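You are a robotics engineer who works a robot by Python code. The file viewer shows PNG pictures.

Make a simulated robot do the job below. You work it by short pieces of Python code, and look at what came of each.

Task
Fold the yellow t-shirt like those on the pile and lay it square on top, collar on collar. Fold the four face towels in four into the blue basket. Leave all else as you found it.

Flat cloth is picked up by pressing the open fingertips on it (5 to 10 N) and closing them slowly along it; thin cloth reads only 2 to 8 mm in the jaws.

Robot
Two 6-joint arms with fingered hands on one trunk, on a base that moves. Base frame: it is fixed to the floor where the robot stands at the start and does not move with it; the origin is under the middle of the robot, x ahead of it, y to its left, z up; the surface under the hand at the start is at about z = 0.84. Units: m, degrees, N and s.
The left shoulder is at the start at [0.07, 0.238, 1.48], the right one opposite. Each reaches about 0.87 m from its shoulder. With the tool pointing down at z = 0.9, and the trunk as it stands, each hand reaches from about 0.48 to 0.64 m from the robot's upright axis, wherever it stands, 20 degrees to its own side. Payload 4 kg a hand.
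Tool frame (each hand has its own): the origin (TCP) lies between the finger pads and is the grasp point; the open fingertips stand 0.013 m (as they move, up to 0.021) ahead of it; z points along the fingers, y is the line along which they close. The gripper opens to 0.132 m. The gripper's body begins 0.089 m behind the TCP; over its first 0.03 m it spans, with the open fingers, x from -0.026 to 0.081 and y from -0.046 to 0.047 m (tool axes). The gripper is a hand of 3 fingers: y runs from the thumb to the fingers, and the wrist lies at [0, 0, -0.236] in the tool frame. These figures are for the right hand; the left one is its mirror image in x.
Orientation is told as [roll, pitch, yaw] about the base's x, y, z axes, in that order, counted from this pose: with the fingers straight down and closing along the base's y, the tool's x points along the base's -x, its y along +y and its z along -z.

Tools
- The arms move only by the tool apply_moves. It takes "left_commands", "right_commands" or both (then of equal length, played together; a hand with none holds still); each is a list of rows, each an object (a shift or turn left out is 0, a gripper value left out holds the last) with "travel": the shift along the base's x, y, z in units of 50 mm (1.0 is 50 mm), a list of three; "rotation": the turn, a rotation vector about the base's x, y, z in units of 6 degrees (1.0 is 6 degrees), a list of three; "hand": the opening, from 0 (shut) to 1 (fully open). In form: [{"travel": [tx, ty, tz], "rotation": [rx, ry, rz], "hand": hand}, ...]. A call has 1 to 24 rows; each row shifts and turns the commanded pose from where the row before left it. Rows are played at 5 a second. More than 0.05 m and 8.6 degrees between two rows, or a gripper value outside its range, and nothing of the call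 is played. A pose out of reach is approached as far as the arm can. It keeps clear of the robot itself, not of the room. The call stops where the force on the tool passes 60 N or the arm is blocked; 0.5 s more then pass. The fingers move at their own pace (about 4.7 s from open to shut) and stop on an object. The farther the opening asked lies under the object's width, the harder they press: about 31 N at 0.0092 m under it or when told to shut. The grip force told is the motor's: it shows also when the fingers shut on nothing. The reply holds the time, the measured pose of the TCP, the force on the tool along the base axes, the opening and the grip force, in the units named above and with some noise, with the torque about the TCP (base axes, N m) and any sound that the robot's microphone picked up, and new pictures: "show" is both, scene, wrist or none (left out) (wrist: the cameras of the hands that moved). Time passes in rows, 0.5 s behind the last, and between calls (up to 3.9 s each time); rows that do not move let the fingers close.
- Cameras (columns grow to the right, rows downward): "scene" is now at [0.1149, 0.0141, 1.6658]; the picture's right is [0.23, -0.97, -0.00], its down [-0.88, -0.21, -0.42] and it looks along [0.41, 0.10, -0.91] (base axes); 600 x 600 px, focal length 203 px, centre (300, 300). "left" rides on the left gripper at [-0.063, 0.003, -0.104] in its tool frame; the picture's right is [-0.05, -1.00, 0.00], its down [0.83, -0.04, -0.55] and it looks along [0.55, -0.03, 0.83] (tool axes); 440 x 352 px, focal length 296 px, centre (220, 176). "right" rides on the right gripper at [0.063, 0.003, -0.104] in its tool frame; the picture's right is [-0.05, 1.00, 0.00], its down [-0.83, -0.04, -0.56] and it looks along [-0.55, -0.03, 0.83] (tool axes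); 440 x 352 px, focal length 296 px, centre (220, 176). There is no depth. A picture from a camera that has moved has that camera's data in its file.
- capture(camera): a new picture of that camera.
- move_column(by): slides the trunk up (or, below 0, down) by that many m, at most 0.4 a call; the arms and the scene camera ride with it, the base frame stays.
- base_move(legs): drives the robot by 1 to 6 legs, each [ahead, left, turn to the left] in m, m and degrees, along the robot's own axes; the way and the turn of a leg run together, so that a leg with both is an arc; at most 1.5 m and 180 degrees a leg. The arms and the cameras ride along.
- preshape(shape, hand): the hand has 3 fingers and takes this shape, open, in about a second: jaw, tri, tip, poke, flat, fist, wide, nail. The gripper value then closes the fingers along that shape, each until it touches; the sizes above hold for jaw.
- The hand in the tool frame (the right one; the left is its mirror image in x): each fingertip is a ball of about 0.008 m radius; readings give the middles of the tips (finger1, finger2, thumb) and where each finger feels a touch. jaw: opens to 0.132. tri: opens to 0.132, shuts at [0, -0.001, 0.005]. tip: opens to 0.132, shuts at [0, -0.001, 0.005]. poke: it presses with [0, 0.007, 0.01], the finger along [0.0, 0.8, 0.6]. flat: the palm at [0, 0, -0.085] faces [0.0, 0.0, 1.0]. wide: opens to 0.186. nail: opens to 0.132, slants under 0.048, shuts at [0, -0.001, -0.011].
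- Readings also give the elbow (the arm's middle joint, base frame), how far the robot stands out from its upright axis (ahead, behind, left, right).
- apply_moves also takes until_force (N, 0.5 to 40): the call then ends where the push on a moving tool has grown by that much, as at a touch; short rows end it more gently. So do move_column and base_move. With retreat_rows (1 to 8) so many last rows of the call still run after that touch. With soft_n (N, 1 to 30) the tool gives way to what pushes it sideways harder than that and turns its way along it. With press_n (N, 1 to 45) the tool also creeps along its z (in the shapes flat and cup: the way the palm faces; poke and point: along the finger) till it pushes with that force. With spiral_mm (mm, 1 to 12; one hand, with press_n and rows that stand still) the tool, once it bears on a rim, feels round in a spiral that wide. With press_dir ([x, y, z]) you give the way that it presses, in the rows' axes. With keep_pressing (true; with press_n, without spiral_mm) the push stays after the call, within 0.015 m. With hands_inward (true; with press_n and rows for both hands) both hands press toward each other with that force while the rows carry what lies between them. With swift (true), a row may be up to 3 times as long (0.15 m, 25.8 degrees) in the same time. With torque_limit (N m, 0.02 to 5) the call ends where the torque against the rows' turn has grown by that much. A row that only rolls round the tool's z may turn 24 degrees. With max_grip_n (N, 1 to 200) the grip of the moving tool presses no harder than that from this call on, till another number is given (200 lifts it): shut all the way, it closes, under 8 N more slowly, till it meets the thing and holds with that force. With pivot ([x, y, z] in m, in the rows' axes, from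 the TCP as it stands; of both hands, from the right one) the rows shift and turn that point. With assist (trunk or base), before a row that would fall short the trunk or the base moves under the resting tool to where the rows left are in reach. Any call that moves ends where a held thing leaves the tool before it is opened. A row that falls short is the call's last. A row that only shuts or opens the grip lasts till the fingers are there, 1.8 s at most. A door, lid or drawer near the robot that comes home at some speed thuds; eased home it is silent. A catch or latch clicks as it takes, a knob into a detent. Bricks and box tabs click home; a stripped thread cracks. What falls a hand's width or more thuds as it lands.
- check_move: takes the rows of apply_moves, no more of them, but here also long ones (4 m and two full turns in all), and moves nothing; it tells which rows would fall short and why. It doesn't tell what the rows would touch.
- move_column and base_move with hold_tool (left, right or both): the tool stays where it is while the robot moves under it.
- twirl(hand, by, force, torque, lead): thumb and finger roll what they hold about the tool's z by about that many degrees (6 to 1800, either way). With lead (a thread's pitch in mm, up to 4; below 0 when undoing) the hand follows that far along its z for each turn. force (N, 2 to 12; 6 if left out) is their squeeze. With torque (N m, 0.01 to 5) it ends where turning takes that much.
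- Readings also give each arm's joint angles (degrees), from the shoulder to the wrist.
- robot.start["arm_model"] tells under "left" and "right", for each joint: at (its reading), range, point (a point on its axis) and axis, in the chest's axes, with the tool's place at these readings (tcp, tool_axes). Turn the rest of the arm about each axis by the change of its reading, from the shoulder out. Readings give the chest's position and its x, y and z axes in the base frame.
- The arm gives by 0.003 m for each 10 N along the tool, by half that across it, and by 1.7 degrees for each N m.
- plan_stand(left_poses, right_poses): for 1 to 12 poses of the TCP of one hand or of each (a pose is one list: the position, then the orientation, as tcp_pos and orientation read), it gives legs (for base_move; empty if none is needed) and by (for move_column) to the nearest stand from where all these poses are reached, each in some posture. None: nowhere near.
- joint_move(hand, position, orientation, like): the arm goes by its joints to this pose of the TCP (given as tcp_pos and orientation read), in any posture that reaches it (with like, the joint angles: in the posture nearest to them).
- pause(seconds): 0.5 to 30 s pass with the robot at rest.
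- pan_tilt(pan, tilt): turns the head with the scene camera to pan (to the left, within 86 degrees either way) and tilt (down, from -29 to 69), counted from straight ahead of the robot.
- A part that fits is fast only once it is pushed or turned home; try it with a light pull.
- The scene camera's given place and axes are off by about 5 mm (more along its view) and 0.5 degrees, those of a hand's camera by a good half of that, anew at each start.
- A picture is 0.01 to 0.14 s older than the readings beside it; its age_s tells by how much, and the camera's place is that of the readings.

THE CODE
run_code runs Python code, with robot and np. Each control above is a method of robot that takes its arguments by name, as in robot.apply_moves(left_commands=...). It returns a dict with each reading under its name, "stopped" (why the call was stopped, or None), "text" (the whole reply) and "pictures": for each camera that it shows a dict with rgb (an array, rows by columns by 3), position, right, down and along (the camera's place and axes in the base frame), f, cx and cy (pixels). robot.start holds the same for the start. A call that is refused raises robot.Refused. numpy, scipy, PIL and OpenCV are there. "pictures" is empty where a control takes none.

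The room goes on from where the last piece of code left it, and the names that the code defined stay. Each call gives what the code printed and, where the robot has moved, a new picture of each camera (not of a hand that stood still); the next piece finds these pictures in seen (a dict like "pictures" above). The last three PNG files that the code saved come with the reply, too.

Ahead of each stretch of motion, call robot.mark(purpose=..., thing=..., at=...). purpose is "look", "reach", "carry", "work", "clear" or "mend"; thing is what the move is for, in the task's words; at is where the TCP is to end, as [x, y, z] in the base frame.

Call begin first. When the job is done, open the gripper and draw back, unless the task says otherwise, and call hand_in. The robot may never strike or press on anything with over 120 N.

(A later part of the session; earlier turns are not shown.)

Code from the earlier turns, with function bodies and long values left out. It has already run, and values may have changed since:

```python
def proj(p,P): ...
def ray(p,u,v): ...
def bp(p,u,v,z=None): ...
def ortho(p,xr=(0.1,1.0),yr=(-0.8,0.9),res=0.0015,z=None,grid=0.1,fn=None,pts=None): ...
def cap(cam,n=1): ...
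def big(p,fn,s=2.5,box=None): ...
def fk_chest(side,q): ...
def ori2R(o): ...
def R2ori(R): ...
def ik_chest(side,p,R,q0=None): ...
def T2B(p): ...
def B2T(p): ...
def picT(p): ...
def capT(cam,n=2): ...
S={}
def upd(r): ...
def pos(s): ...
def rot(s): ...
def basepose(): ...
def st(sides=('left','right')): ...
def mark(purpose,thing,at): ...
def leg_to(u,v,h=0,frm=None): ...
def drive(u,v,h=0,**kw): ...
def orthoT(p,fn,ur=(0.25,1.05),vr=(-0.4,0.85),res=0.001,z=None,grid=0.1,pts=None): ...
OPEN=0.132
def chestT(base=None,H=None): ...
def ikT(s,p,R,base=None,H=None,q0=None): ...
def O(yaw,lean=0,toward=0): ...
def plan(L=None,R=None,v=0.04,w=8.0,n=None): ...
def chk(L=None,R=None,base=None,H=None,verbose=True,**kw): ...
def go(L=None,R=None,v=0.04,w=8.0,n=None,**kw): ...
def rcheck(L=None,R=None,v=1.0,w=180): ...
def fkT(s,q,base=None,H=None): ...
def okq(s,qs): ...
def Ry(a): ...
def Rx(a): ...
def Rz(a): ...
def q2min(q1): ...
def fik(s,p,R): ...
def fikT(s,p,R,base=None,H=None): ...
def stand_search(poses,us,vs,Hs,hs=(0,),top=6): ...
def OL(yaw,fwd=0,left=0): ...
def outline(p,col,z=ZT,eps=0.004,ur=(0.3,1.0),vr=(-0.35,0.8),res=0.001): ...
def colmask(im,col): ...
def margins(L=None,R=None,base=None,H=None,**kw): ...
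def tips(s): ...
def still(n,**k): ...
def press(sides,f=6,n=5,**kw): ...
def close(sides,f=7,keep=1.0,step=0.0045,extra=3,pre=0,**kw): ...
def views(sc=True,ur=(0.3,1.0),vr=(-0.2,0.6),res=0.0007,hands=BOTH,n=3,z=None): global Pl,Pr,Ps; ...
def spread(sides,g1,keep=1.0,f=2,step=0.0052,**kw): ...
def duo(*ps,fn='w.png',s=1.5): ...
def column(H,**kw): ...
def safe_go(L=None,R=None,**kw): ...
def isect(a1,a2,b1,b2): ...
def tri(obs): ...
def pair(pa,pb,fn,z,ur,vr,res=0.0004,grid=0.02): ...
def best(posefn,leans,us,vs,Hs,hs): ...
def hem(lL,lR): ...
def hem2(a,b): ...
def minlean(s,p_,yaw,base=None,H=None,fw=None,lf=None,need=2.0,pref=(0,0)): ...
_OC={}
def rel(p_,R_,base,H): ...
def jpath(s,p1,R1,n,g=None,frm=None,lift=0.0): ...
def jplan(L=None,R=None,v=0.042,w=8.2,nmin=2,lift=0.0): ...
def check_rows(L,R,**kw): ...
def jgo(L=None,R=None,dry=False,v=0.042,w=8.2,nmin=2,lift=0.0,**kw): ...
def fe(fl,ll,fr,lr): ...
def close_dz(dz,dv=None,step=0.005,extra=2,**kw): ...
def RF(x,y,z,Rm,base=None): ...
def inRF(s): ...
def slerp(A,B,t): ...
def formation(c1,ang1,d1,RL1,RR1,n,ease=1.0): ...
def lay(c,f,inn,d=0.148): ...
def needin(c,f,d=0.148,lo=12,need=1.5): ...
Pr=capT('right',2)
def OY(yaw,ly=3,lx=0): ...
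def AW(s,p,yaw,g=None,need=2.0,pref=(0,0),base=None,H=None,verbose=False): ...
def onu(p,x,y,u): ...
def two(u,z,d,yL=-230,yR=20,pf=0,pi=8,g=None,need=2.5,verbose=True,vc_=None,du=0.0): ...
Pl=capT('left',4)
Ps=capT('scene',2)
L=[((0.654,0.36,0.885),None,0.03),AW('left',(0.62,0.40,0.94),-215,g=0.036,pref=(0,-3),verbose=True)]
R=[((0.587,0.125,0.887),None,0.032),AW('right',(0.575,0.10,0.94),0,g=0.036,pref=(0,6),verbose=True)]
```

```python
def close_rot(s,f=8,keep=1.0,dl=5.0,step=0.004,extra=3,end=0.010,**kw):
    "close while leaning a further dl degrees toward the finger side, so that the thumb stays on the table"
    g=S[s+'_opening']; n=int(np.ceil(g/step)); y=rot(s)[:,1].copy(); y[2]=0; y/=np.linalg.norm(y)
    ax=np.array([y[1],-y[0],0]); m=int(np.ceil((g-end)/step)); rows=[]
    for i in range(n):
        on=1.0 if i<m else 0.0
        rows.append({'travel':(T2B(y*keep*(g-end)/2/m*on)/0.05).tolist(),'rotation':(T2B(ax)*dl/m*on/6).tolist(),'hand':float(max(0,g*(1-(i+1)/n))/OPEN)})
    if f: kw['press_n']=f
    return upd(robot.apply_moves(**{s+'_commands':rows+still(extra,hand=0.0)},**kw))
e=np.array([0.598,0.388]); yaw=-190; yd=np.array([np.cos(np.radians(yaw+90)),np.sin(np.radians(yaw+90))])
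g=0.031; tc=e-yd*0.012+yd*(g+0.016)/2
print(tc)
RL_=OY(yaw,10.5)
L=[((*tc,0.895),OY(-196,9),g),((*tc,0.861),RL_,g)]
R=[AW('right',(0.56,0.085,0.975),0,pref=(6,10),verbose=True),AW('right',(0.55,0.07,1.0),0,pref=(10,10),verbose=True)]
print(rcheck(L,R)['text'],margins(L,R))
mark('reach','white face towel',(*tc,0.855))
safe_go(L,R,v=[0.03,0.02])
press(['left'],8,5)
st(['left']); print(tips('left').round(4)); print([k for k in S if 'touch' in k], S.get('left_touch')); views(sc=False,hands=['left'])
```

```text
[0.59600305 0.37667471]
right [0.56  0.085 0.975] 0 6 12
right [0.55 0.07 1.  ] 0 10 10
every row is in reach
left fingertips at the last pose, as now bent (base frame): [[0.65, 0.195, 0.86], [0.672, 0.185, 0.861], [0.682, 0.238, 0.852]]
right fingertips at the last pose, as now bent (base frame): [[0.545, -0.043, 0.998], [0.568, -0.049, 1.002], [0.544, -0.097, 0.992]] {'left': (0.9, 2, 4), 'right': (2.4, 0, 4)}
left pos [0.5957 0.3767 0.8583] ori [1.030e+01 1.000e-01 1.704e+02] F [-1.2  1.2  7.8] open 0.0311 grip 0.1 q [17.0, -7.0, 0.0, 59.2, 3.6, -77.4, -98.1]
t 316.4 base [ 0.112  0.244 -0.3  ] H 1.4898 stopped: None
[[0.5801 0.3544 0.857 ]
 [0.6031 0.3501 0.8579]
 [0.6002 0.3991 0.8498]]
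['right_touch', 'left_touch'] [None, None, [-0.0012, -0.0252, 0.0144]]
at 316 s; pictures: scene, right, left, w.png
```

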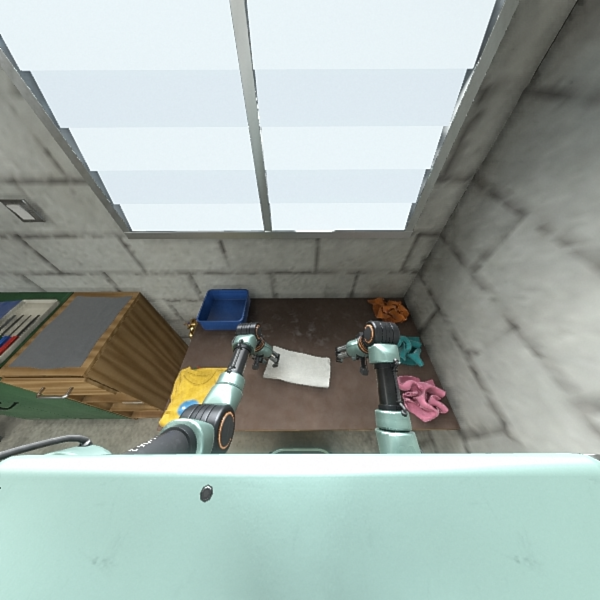

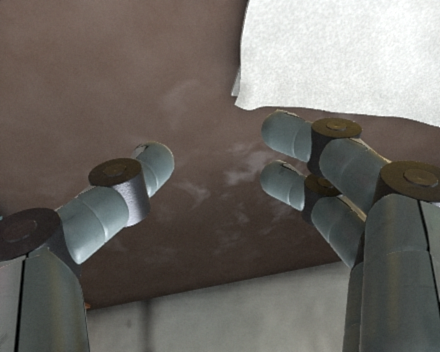

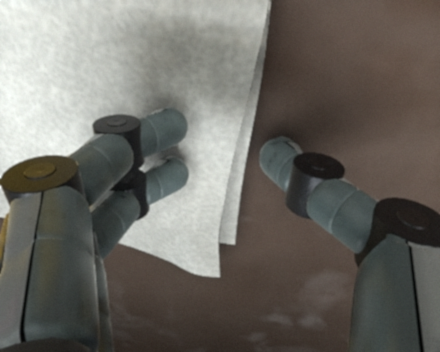

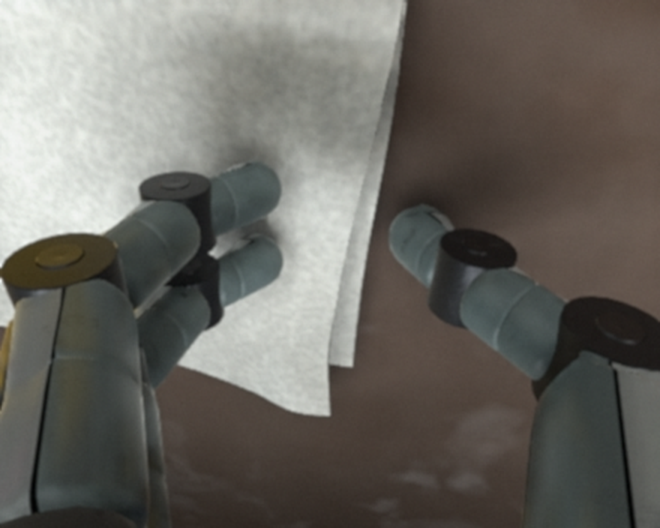

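```python
mark('work','white face towel',pos('left'))
y=rot('left')[:,1].copy(); y[2]=0; y/=np.linalg.norm(y); ax=np.array([y[1],-y[0],0])
upd(robot.apply_moves(left_commands=[{'rotation':(T2B(ax)*-2.5/6).tolist(),'travel':[0,0,-0.001/0.05]}]+still(2,travel=[0,0,0]),press_n=8))
print(tips('left').round(4),S['left_touch'])
close_rot('left',8,keep=1.0,dl=4.0)
st(['left']); print(tips('left').round(4),S['left_touch']); views(sc=False,hands=['left'])
```

```text
[[0.5794 0.3547 0.8558]
 [0.6027 0.351  0.8551]
 [0.6002 0.3982 0.8499]] [None, None, [-0.0014, -0.0269, 0.0138]]
left pos [0.5953 0.3676 0.8558] ori [ 11.8   0.4 170.3] F [0.6 4.6 8.4] open 0.012 grip 30.9 q [17.2, -7.3, 0.0, 58.1, 4.9, -76.6, -98.4]
t 319.9 base [ 0.112  0.244 -0.3  ] H 1.4898 stopped: None
[[0.5822 0.3599 0.8544]
 [0.6058 0.3587 0.8549]
 [0.5963 0.3733 0.8558]] [None, None, [-0.0014, -0.0269, 0.0138]]
at 320 s; pictures: scene, left, w.png
```

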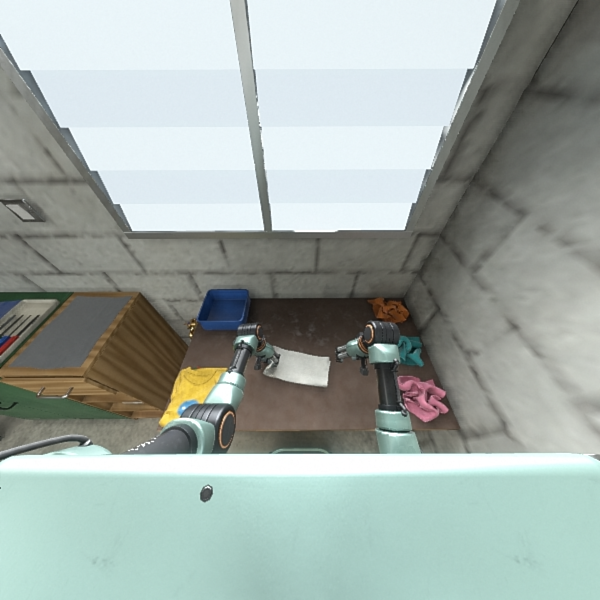

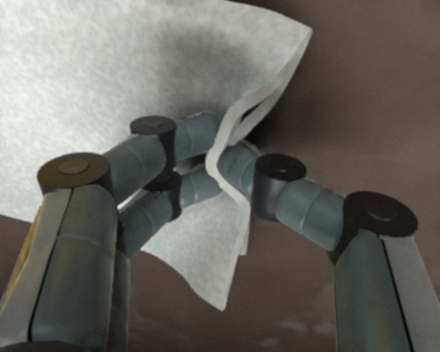

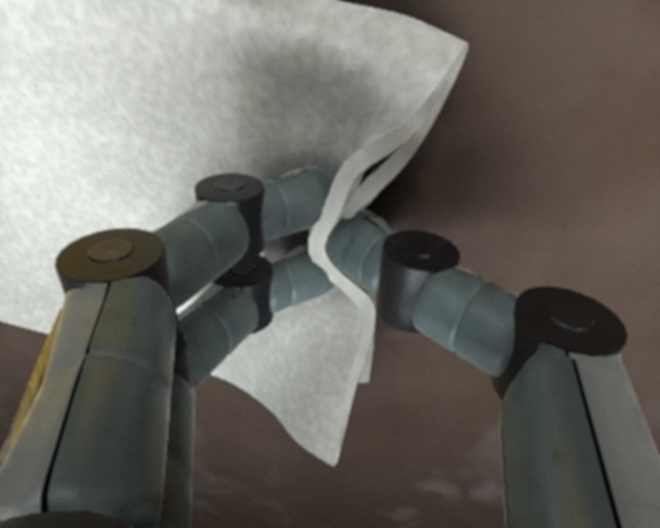

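```python
e1=np.array([0.19,0.982,0])
p0=pos('left')
L=[(p0+[0,0,0.02]-e1*0.003,OY(-190,13),None),AW('left',p0+[0,0,0.058]-e1*0.025,-190,pref=(-2,-14),verbose=True)]
safe_go(L,None,v=0.02)
st(['left']); views(ur=(0.42,0.72),vr=(0.05,0.47),res=0.0005)
```

```text
left [0.591 0.343 0.914] -190 -4 -20
left pos [0.589  0.3405 0.9117] ori [ 20.3  -0.9 170. ] F [0.6 0.1 0.3] open 0.0083 grip 30.7 q [15.3, -7.5, 0.0, 69.6, 12.8, -88.6, -98.1]
t 321.5 base [ 0.112  0.244 -0.3  ] H 1.4898 stopped: None
at 322 s; pictures: scene, left, o0.png, w.png
```

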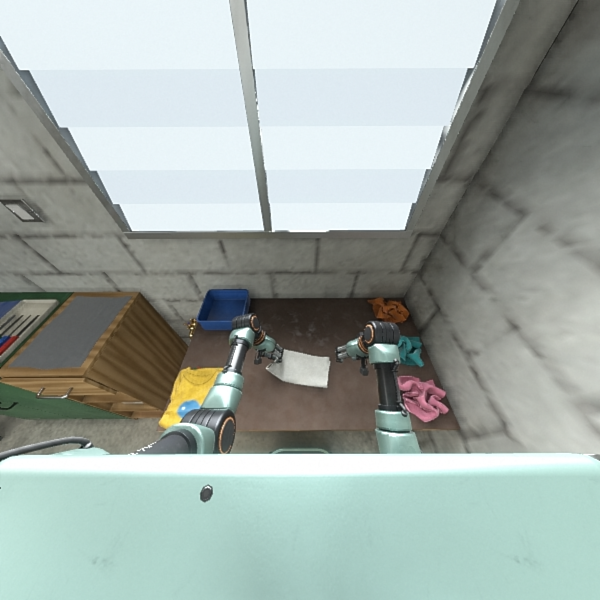

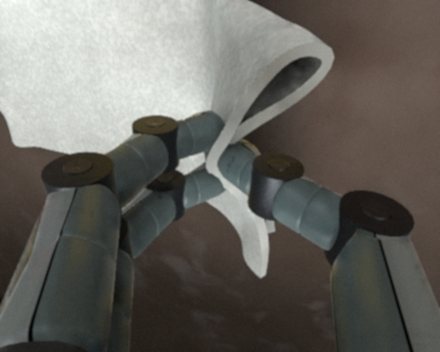

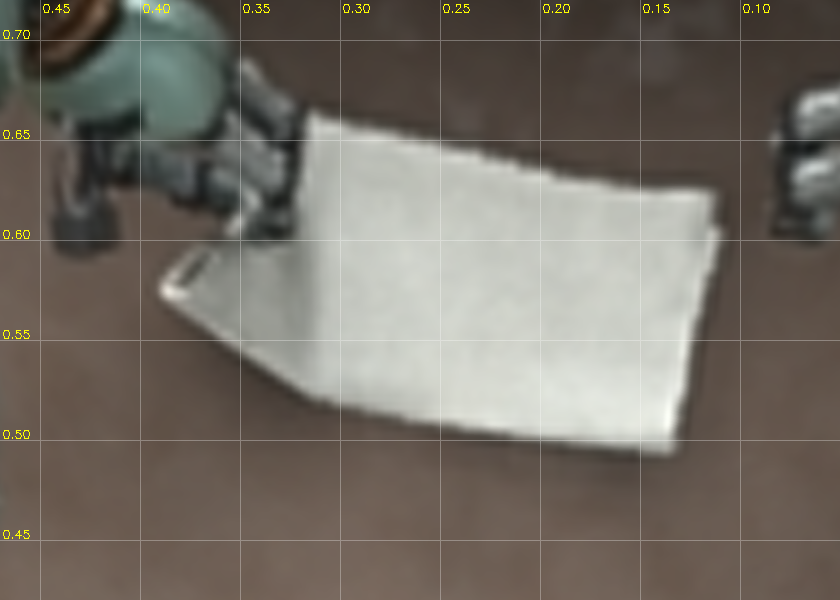

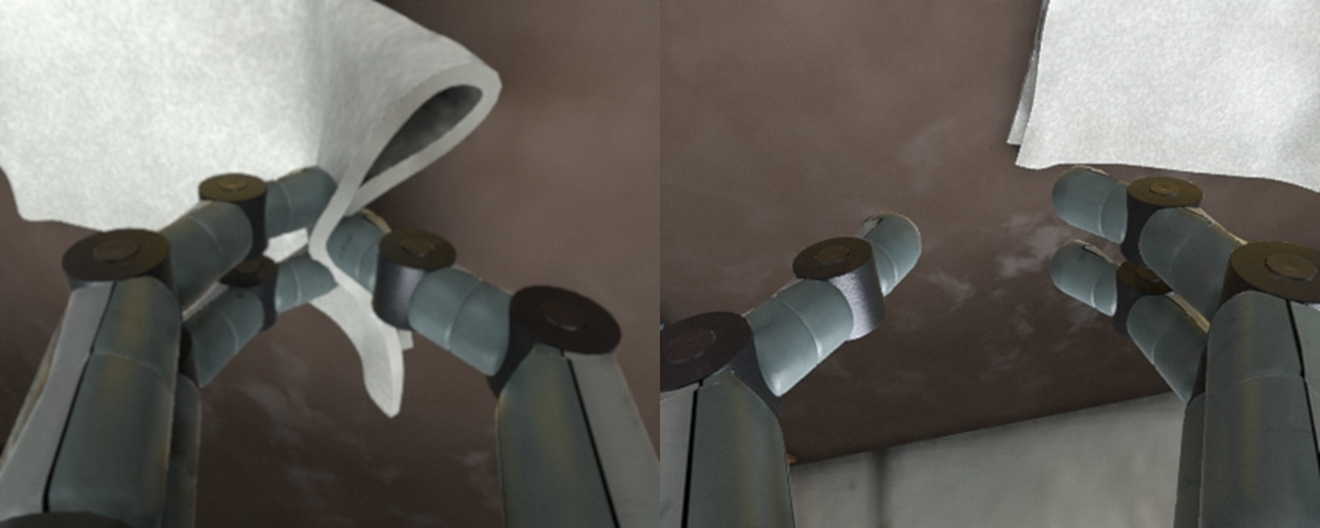

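```python
mark('work','white face towel',(0.562,0.15,0.875))
drive(0.035,0.008,0,hold_tool='left')
st()
L=[AW('left',(0.583,0.30,0.925),-190,pref=(0,-8),verbose=True),AW('left',(0.573,0.23,0.922),-190,pref=(0,4),verbose=True),AW('left',(0.566,0.18,0.905),-190,pref=(0,6),verbose=True),AW('left',(0.562,0.153,0.884),-190,pref=(0,8),verbose=True)]
print(rcheck(L,None)['text'],margins(L,None))
safe_go(L,None,v=0.025)
st(['left']); views(ur=(0.42,0.72),vr=(0.02,0.42),res=0.0005)
```

```text
left pos [0.5892 0.3397 0.9107] ori [ 20.4  -0.6 169.7] F [ 0.6 -0.   0.3] open 0.0083 grip 30.9 q [36.7, 14.3, 0.0, 34.1, 30.8, -81.1, -117.0]
right pos [ 0.4821 -0.1382  1.0001] ori [10.1 -9.8 -0.3] F [-0.7 -0.3  0.7] open 0.0359 grip 0.0 q [-2.2, -5.4, 0.0, 108.7, 4.9, -96.6, -90.3]
t 326.7 base [0.043 0.035 0.3  ] H 1.4898 stopped: None
left [0.583 0.3   0.925] -190 0 -8
left [0.573 0.23  0.922] -190 0 4
left [0.566 0.18  0.905] -190 -8 4
left [0.562 0.153 0.884] -190 -10 6
every row is in reach
left fingertips at the last pose, as now bent (base frame): [[0.567, 0.005, 0.882], [0.59, -0.003, 0.88], [0.584, 0.011, 0.885]] {'left': (2.1, 5, 7)}
left pos [0.562  0.1532 0.8843] ori [ -4.4 -11.1 170.5] F [0.2 0.5 0.2] open 0.008 grip 30.9 q [38.8, -13.5, 0.0, 27.4, -15.2, -78.5, -85.8]
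t 329.9 base [0.043 0.035 0.3  ] H 1.4898 stopped: None
at 330 s; pictures: scene, right, left, o0.png, w.png
```

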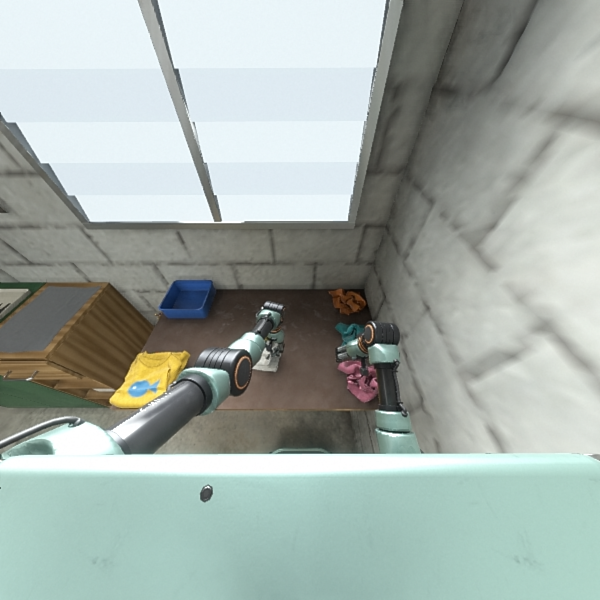

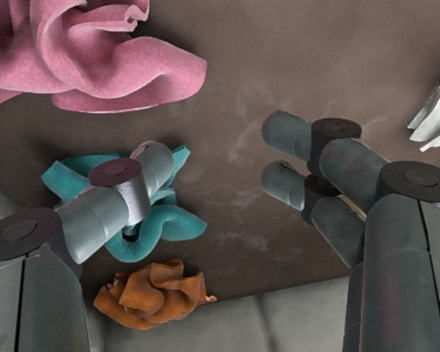

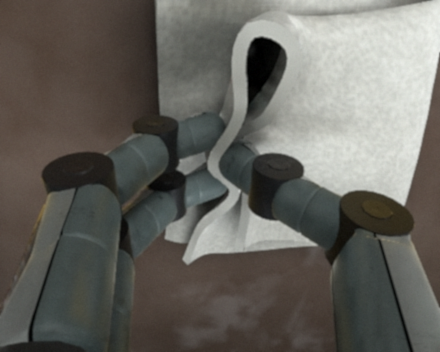

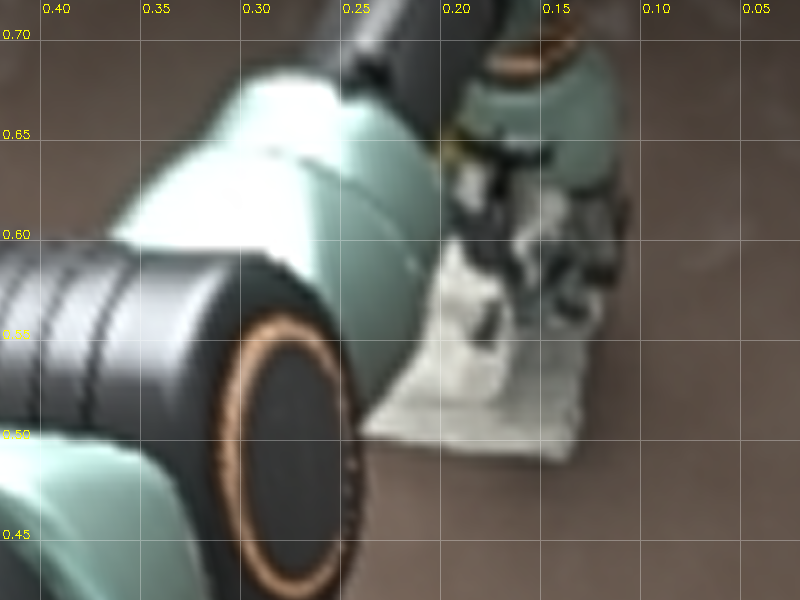

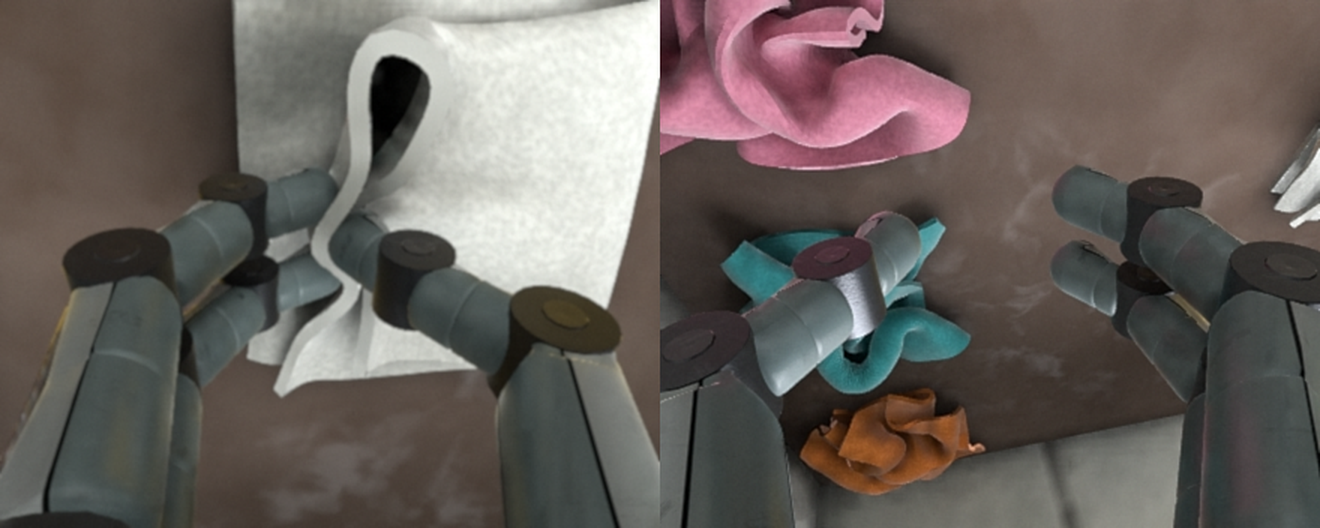

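```python
orthoT(Pl,'b.png',ur=(0.46,0.68),vr=(0.08,0.30),res=0.0003,grid=0.02,z=0.85)
mark('clear','white face towel',(0.565,0.25,0.93))
R0=rot('left')
go([((0.561,0.147,0.874),None,None)],None,v=0.012)
L=[((0.559,0.134,0.874),OL(-190,-10,0),0.024)]
print(rcheck(L,None)['text'])
go(L,None,n=4)
L=[((0.558,0.128,0.895),OL(-190,-10,-4),0.03),AW('left',(0.565,0.17,0.93),-190,g=0.036,pref=(-4,-6)),AW('left',(0.575,0.245,0.93),-190,g=0.04,pref=(0,-10))]
safe_go(L,None,v=[0.02,0.035,0.04])
st(['left']); views(ur=(0.42,0.72),vr=(0.02,0.42),res=0.0005,hands=['left'])
orthoT(Pl,'b.png',ur=(0.46,0.68),vr=(0.08,0.30),res=0.0003,grid=0.02,z=0.855)
```

```text
every row is in reach
left fingertips at the last pose, as now bent (base frame): [[0.56, -0.013, 0.873], [0.583, -0.021, 0.869], [0.577, -0.007, 0.874]]
left pos [0.575  0.2451 0.9301] ori [ 10.    1.8 170.4] F [0.4 0.1 0.3] open 0.0382 grip 0.0 q [21.8, 1.7, 0.0, 66.7, 11.7, -88.4, -100.7]
t 334.9 base [0.043 0.035 0.3  ] H 1.4888 stopped: None
at 335 s; pictures: scene, left, o0.png, w.png, b.png
```

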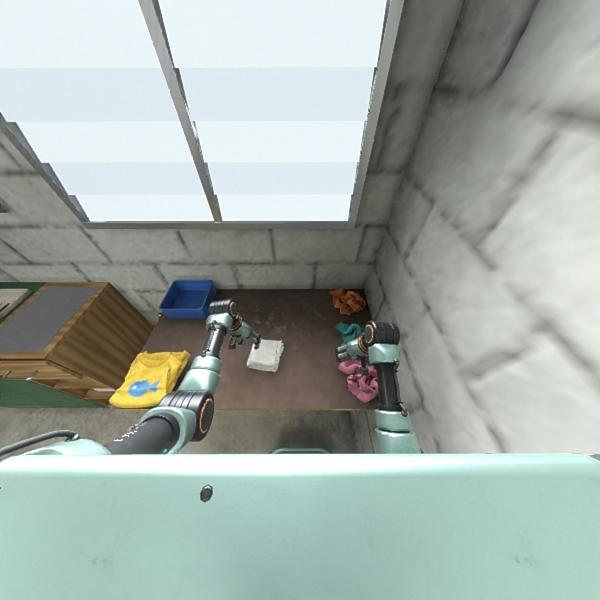

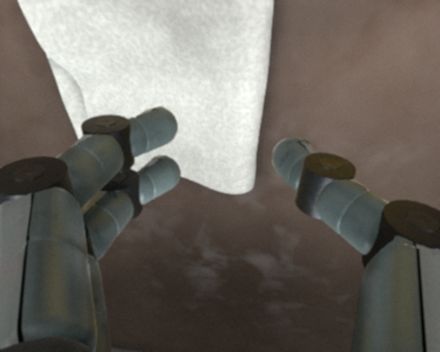

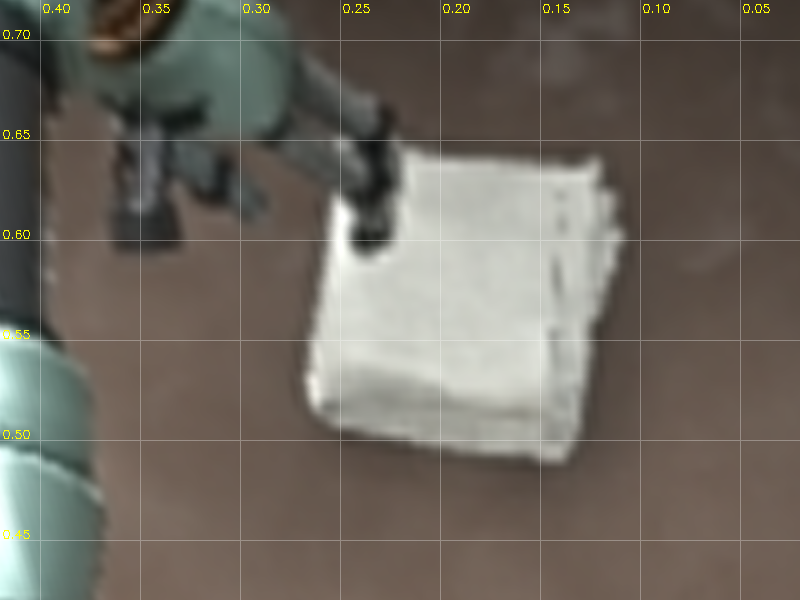

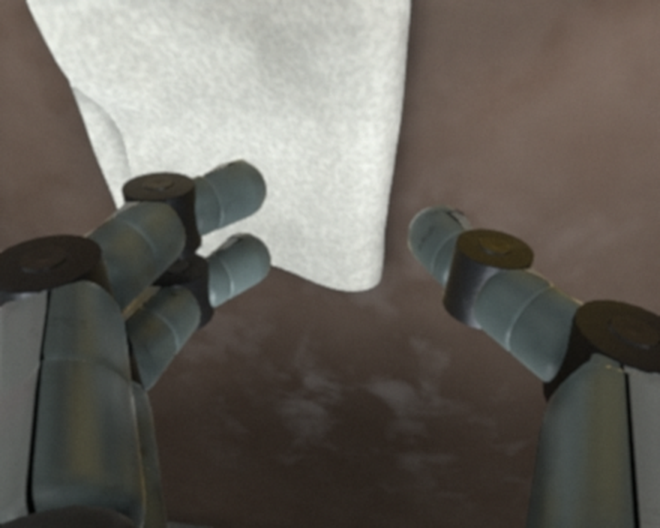

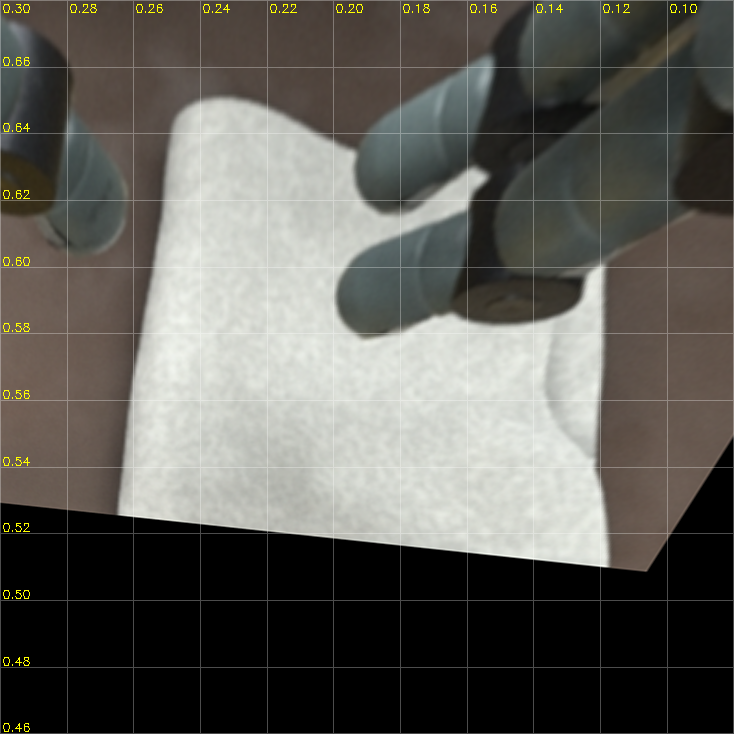

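```python
e=np.array([0.579,0.258]); yaw=-187; yd=np.array([np.cos(np.radians(yaw+90)),np.sin(np.radians(yaw+90))])
g=0.040; tc=e-yd*0.012+yd*(g+0.016)/2*np.cos(np.radians(16))
print(tc)
L=[((tc[0],tc[1]+0.003,0.89),OY(yaw,14),g),((*tc,0.864),OY(yaw,16),g)]
print(rcheck(L,None)['text'],margins(L,None))
mark('reach','white face towel',(*tc,0.858))
safe_go(L,None,v=[0.03,0.02])
press(['left'],7,5)
print(tips('left').round(4),S['left_touch'],B2T(S['left_ft_force']).round(1)); P1=capT('left',1)
close_rot('left',7,keep=1.0,dl=9.0,end=0.016)
st(['left']); print(tips('left').round(4),S['left_touch']); Pl=capT('left',2); duo(P1,Pl)
```

```text
[0.57718228 0.24319585]
every row is in reach
left fingertips at the last pose, as now bent (base frame): [[0.598, 0.068, 0.867], [0.621, 0.06, 0.866], [0.63, 0.115, 0.852]] {'left': (12.6, 2, 3)}
[[0.5976 0.2636 0.8504]
 [0.5752 0.2685 0.8441]
 [0.5695 0.2156 0.868 ]] [None, None, [0.0003, -0.0321, 0.0145]] [-1.   1.9  6. ]
left pos [0.5812 0.2484 0.8613] ori [  7.7   1.6 172.8] F [-1.9 -6.2  7.4] open 0.0147 grip 31.2 q [27.4, 1.0, 0.0, 45.2, 9.3, -72.3, -100.5]
t 340.6 base [0.043 0.035 0.3  ] H 1.4889 stopped: None
[[0.5971 0.257  0.8581]
 [0.5737 0.2607 0.8528]
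 [0.5792 0.2413 0.8633]] [None, None, [0.0003, -0.0321, 0.0145]]
at 341 s; pictures: scene, left, w.png
```

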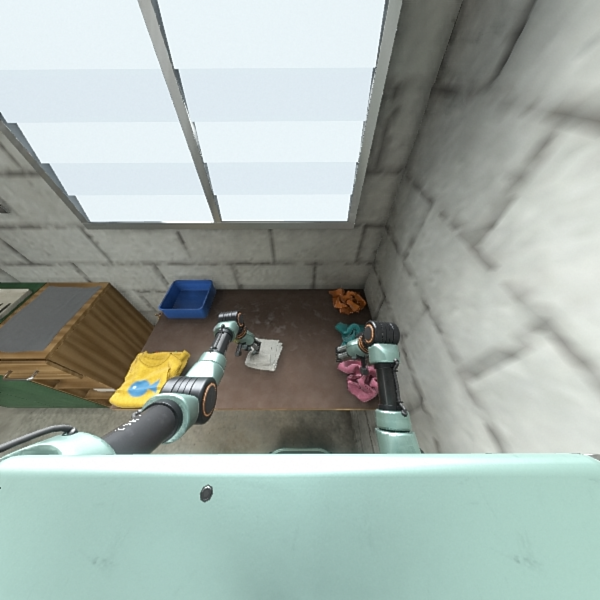

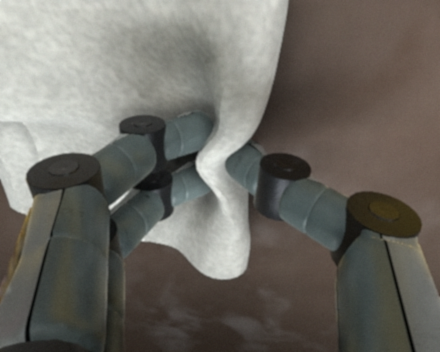

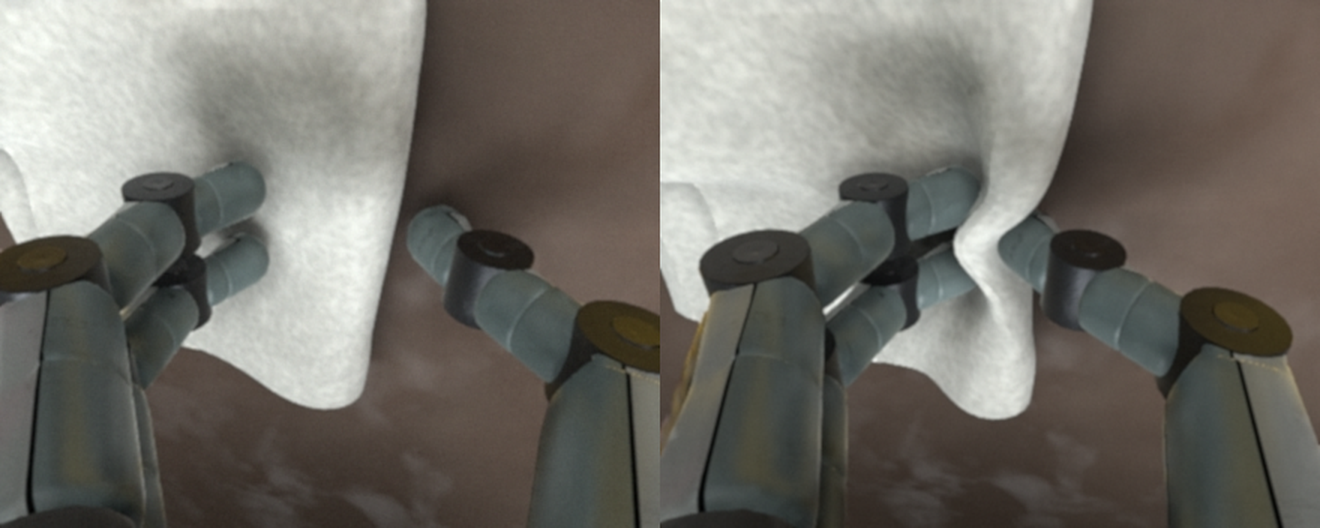

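```python
R0=np.diag([-1.0,1.0,-1.0]); _OC.clear()
print(tips('left').round(4), fikT('left',pos('left'),rot('left'))[0].round(1), S['left_joint angles'])
# which globals do my helpers rely on?
import types
used=set()
for k,f in list(globals().items()):
    if isinstance(f,types.FunctionType) and f.__globals__ is globals():
        used|={n for n in f.__code__.co_names if n in globals() and not callable(globals()[n]) and not isinstance(globals()[n],types.ModuleType)}
print(sorted(used))
```

```text
[[0.5678 0.2363 0.8593]
 [0.592  0.2357 0.8595]
 [0.5818 0.2561 0.8607]] [  28.5    1.     0.    43.1    9.1  -71.2 -100.6] [27.4, 1.0, 0.0, 45.2, 9.3, -72.3, -100.5]
['AM', 'BOTH', 'IDX', 'KM', 'OPEN', 'Pl', 'Pr', 'Ps', 'R0', 'RT', 'S', 'TH', 'ZT', '_OC', 'robot', 'vc', 'x']
at 341 s; pictures: none, as the robot has not moved
```

```python
BK=(0.215,0.44,0); HK=1.40
for p in [(0.865,0.68,1.01),(0.865,0.665,0.965),(0.865,0.61,0.91),(0.865,0.565,0.875)]:
    print(p,minlean('left',p,-180,BK,HK,fw=np.arange(-20,41,2),lf=np.arange(-40,21,2),need=2.5,pref=(0,-10 if p[2]>0.95 else -24)))
pk,Rk=rel((0.865,0.675,1.01),OL(-180,8,-4),BK,HK); print(pk)
p0=pos('left')
L=[(p0+[0,-0.008,0.03],OL(-187,0,-7),None),(p0+[0.02,-0.03,0.10],OL(-185,2,-4),None),(pk,Rk,None)]
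print(rcheck(L,None)['text'],margins(L,None))
mark('carry','white face towel',(0.865,0.565,0.875))
safe_go(L,None,v=[0.02,0.03,0.035])
st(['left']); views(hands=['left']); big(Ps,'a.png',8,box=(220,260,320,360))
```

```text
(0.865, 0.68, 1.01) (np.float64(0.0), np.int64(0), np.int64(-10))
(0.865, 0.665, 0.965) (np.float64(0.0), np.int64(0), np.int64(-10))
(0.865, 0.61, 0.91) (np.float64(2.0), np.int64(2), np.int64(-24))
(0.865, 0.565, 0.875) (np.float64(6.0), np.int64(6), np.int64(-24))
[0.68712392 0.26742345 1.10071959]
every row is in reach
left fingertips at the last pose, as now bent (base frame): [[0.718, 0.08, 1.093], [0.742, 0.076, 1.096], [0.735, 0.098, 1.097]] {'left': (6.9, 2, 8)}
left pos [0.6871 0.2727 1.097 ] ori [   3.1    8.2 -179.8] F [ 0.3  0.3 -0.5] open 0.0126 grip 31.0 q [40.2, 1.6, 0.0, 67.8, 4.5, -99.7, -89.8]
t 343.2 base [0.043 0.035 0.3  ] H 1.4888 stopped: None
at 346 s; pictures: scene, left, o0.png, w.png, a.png
```

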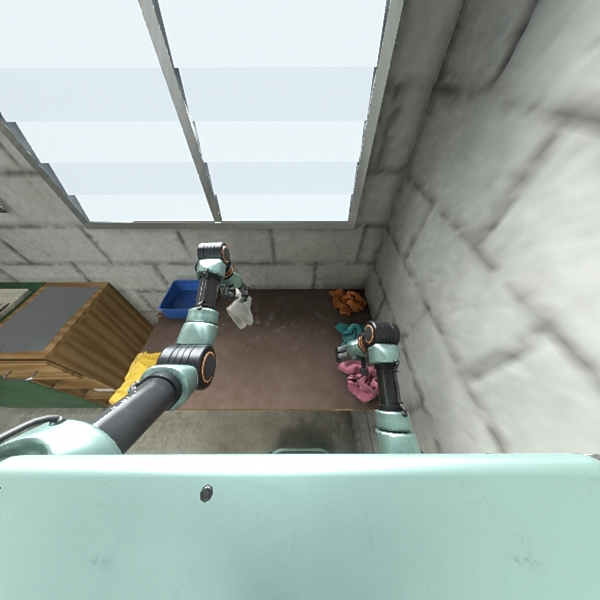

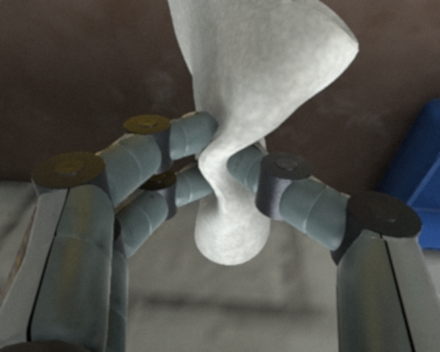

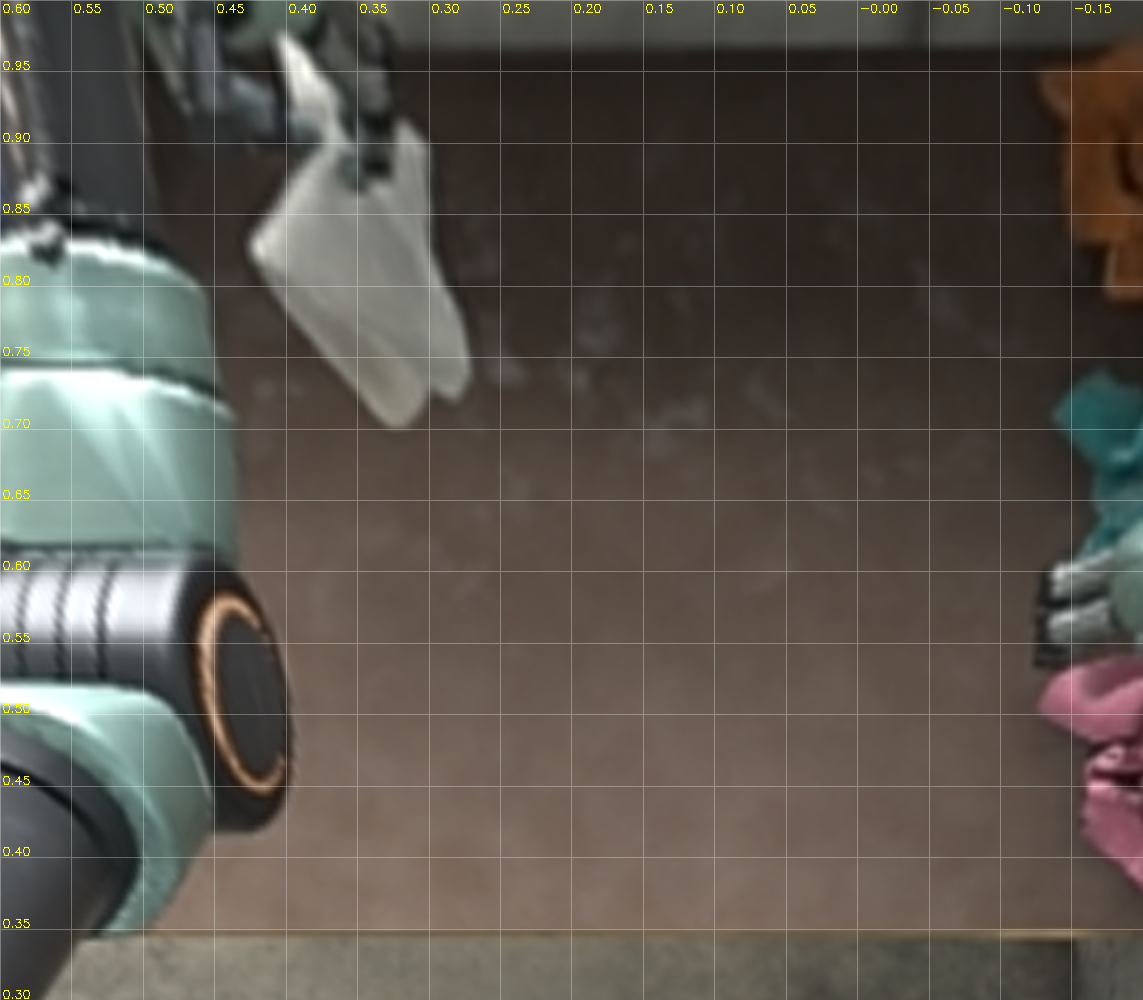

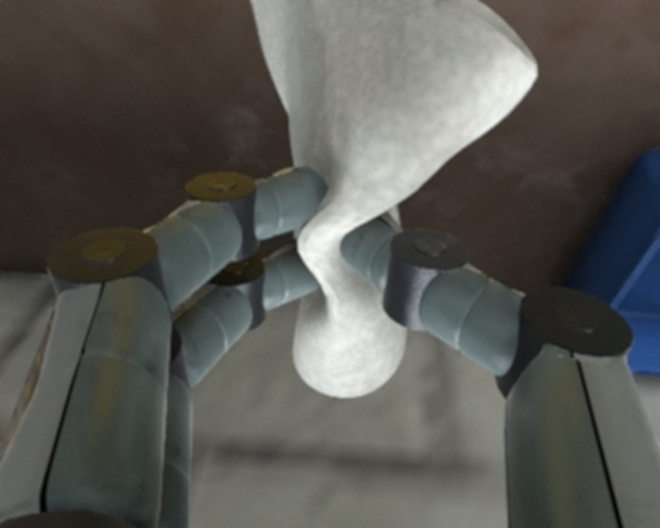

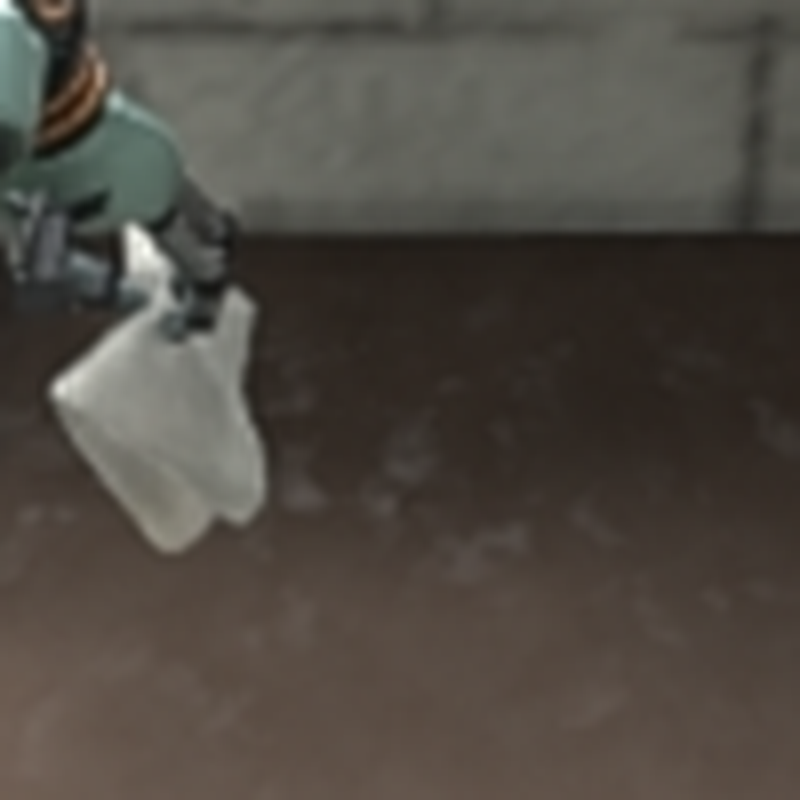

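```python
BK=(0.205,0.23,0); HK=1.38
for p,pf in [((0.865,0.50,0.985),-14),((0.865,0.57,0.97),-14),((0.865,0.635,0.925),0),((0.865,0.668,0.875),12)]:
    print(p,minlean('left',p,-180,BK,HK,fw=np.arange(-20,41,2),lf=np.arange(-40,31,2),need=2.5,pref=(0,pf)))
BK=(0.205,0.24,0); HK=1.36
for p,pf in [((0.865,0.50,0.985),-14),((0.865,0.57,0.97),-14),((0.865,0.635,0.925),0),((0.865,0.668,0.875),12)]:
    print(p,minlean('left',p,-180,BK,HK,fw=np.arange(-20,41,2),lf=np.arange(-40,31,2),need=2.5,pref=(0,pf)))
print(S.get('reach'),[k for k in S.keys()])
```

```text
(0.865, 0.5, 0.985) (np.float64(0.0), np.int64(0), np.int64(-14))
(0.865, 0.57, 0.97) (np.float64(0.0), np.int64(0), np.int64(-14))
(0.865, 0.635, 0.925) (np.float64(4.0), np.int64(4), np.int64(0))
(0.865, 0.668, 0.875) (np.float64(8.246211251235321), np.int64(8), np.int64(14))
(0.865, 0.5, 0.985) (np.float64(0.0), np.int64(0), np.int64(-14))
(0.865, 0.57, 0.97) (np.float64(0.0), np.int64(0), np.int64(-14))
(0.865, 0.635, 0.925) (np.float64(2.0), np.int64(2), np.int64(0))
(0.865, 0.668, 0.875) (np.float64(6.0), np.int64(6), np.int64(12))
None ['stopped', 'text', 'time_s', 'left_tcp_pos', 'left_orientation', 'left_ft_force', 'left_moment', 'left_opening', 'left_gripper_force', 'left_shape', 'left_fingertips', 'left_joint angles', 'left_elbow', 'right_tcp_pos', 'right_orientation', 'right_ft_force', 'right_moment', 'right_opening', 'right_gripper_force', 'right_shape', 'right_fingertips', 'right_joint angles', 'right_elbow', 'trunk travel left (down, up)', 'robot x, y, heading', 'stands out', 'chest position', 'chest axes', 'head pan, tilt', 'right hand out of reach, approached as far as the arm can', "left joints allow a turn about the tool's z of", "right joints allow a turn about the tool's z of", 'left_mean force',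 'right_mean force', 'stopped in row 4 (right hand)', 'right_touch', 'stopped in row 3 (left hand)', 'left_touch', 'left hand out of reach, approached as far as the arm can', 'cut short']
at 346 s; pictures: none, as the robot has not moved
```

```python
drive(0.205,0.23,0)
column(1.38)
st(); views(ur=(0.6,1.0),vr=(0.3,0.8),res=0.0006,hands=['left']); big(Ps,'a.png',6,box=(170,260,310,380))
```

```text
left pos [0.8527 0.4654 0.989 ] ori [  3.1   8.3 180. ] F [0.  0.2 0.2] open 0.0124 grip 31.1 q [40.2, 1.6, 0.0, 67.8, 4.5, -99.7, -89.9]
right pos [0.6468 0.0555 0.8919] ori [10.2 -9.8 -0.5] F [-0.8 -0.5  0.5] open 0.0359 grip 0.0 q [-2.1, -5.5, 0.0, 108.8, 4.8, -96.9, -90.2]
t 351.5 base [ 0.205  0.231 -0.3  ] H 1.3801 stopped: None
at 352 s; pictures: scene, right, left, o0.png, w.png, a.png
```

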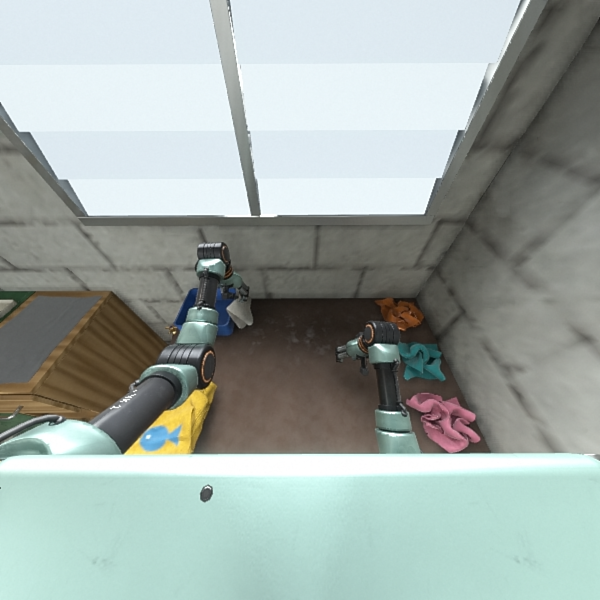

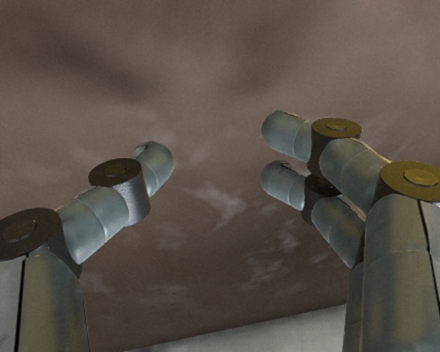

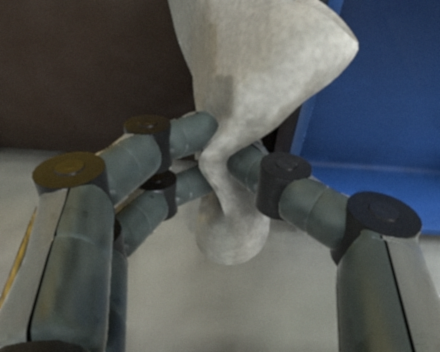

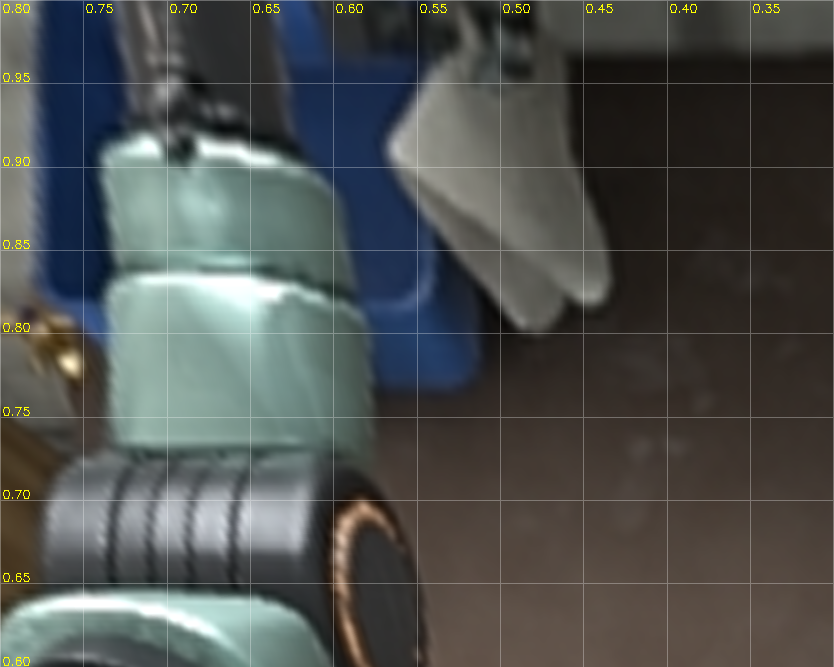

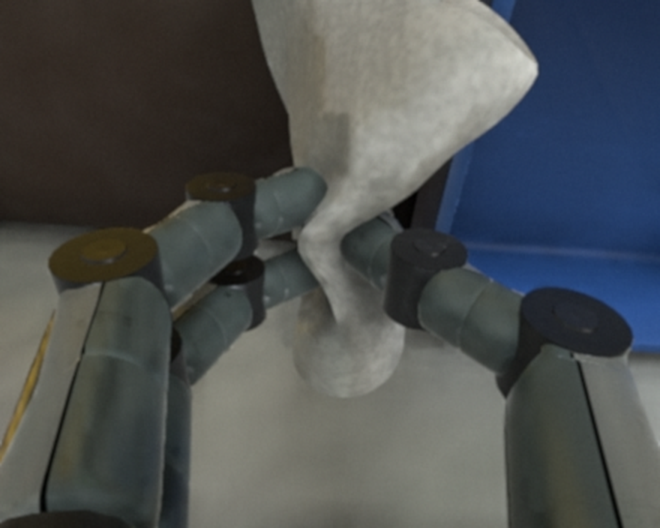

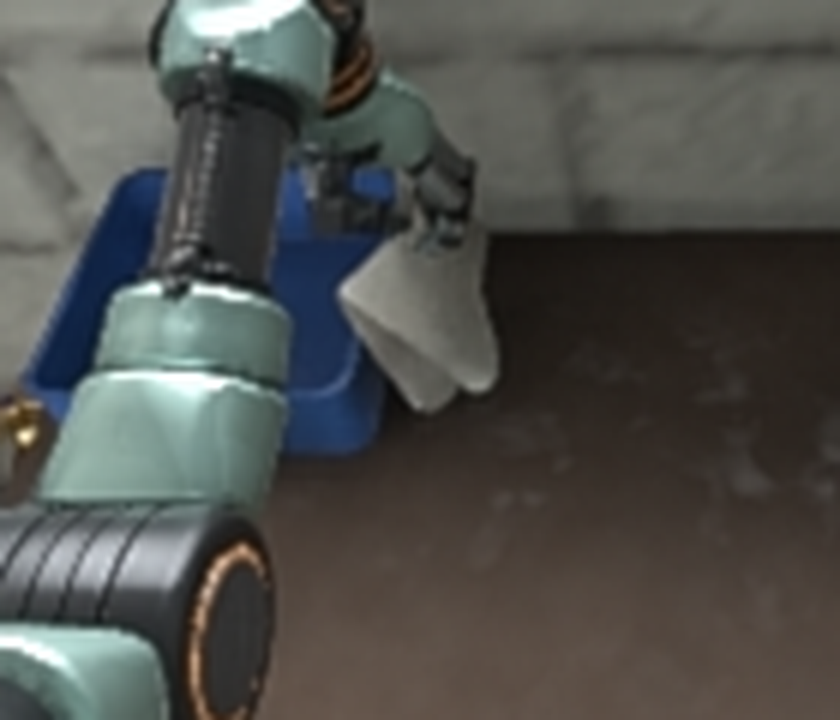

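```python
L=[((0.865,0.51,0.978),OL(-180,4,-14),None),((0.867,0.575,0.958),OL(-180,4,-12),None),((0.867,0.632,0.922),OL(-180,5,0),None),((0.867,0.660,0.880),OL(-180,8,10),None)]
print(rcheck(L,None)['text'],margins(L,None))
safe_go(L,None,v=[0.03,0.025,0.02,0.015])
st(['left']); views(ur=(0.7,1.0),vr=(0.45,0.8),res=0.0005,hands=['left'],z=0.86); big(Ps,'a.png',6,box=(150,260,290,380))
```

```text
every row is in reach
left fingertips at the last pose, as now bent (base frame): [[0.992, 0.413, 0.872], [1.015, 0.408, 0.875], [1.007, 0.429, 0.88]] {'left': (1.0, 7, 8)}
left pos [0.8683 0.6603 0.8788] ori [-10.    7.9 179.1] F [ 0.1 -0.1  0.5] open 0.012 grip 31.1 q [53.3, 14.3, 0.0, 21.3, 0.3, -65.6, -100.8]
t 355.4 base [ 0.205  0.231 -0.3  ] H 1.3801 stopped: None
at 355 s; pictures: scene, left, o0.png, w.png, a.png
```

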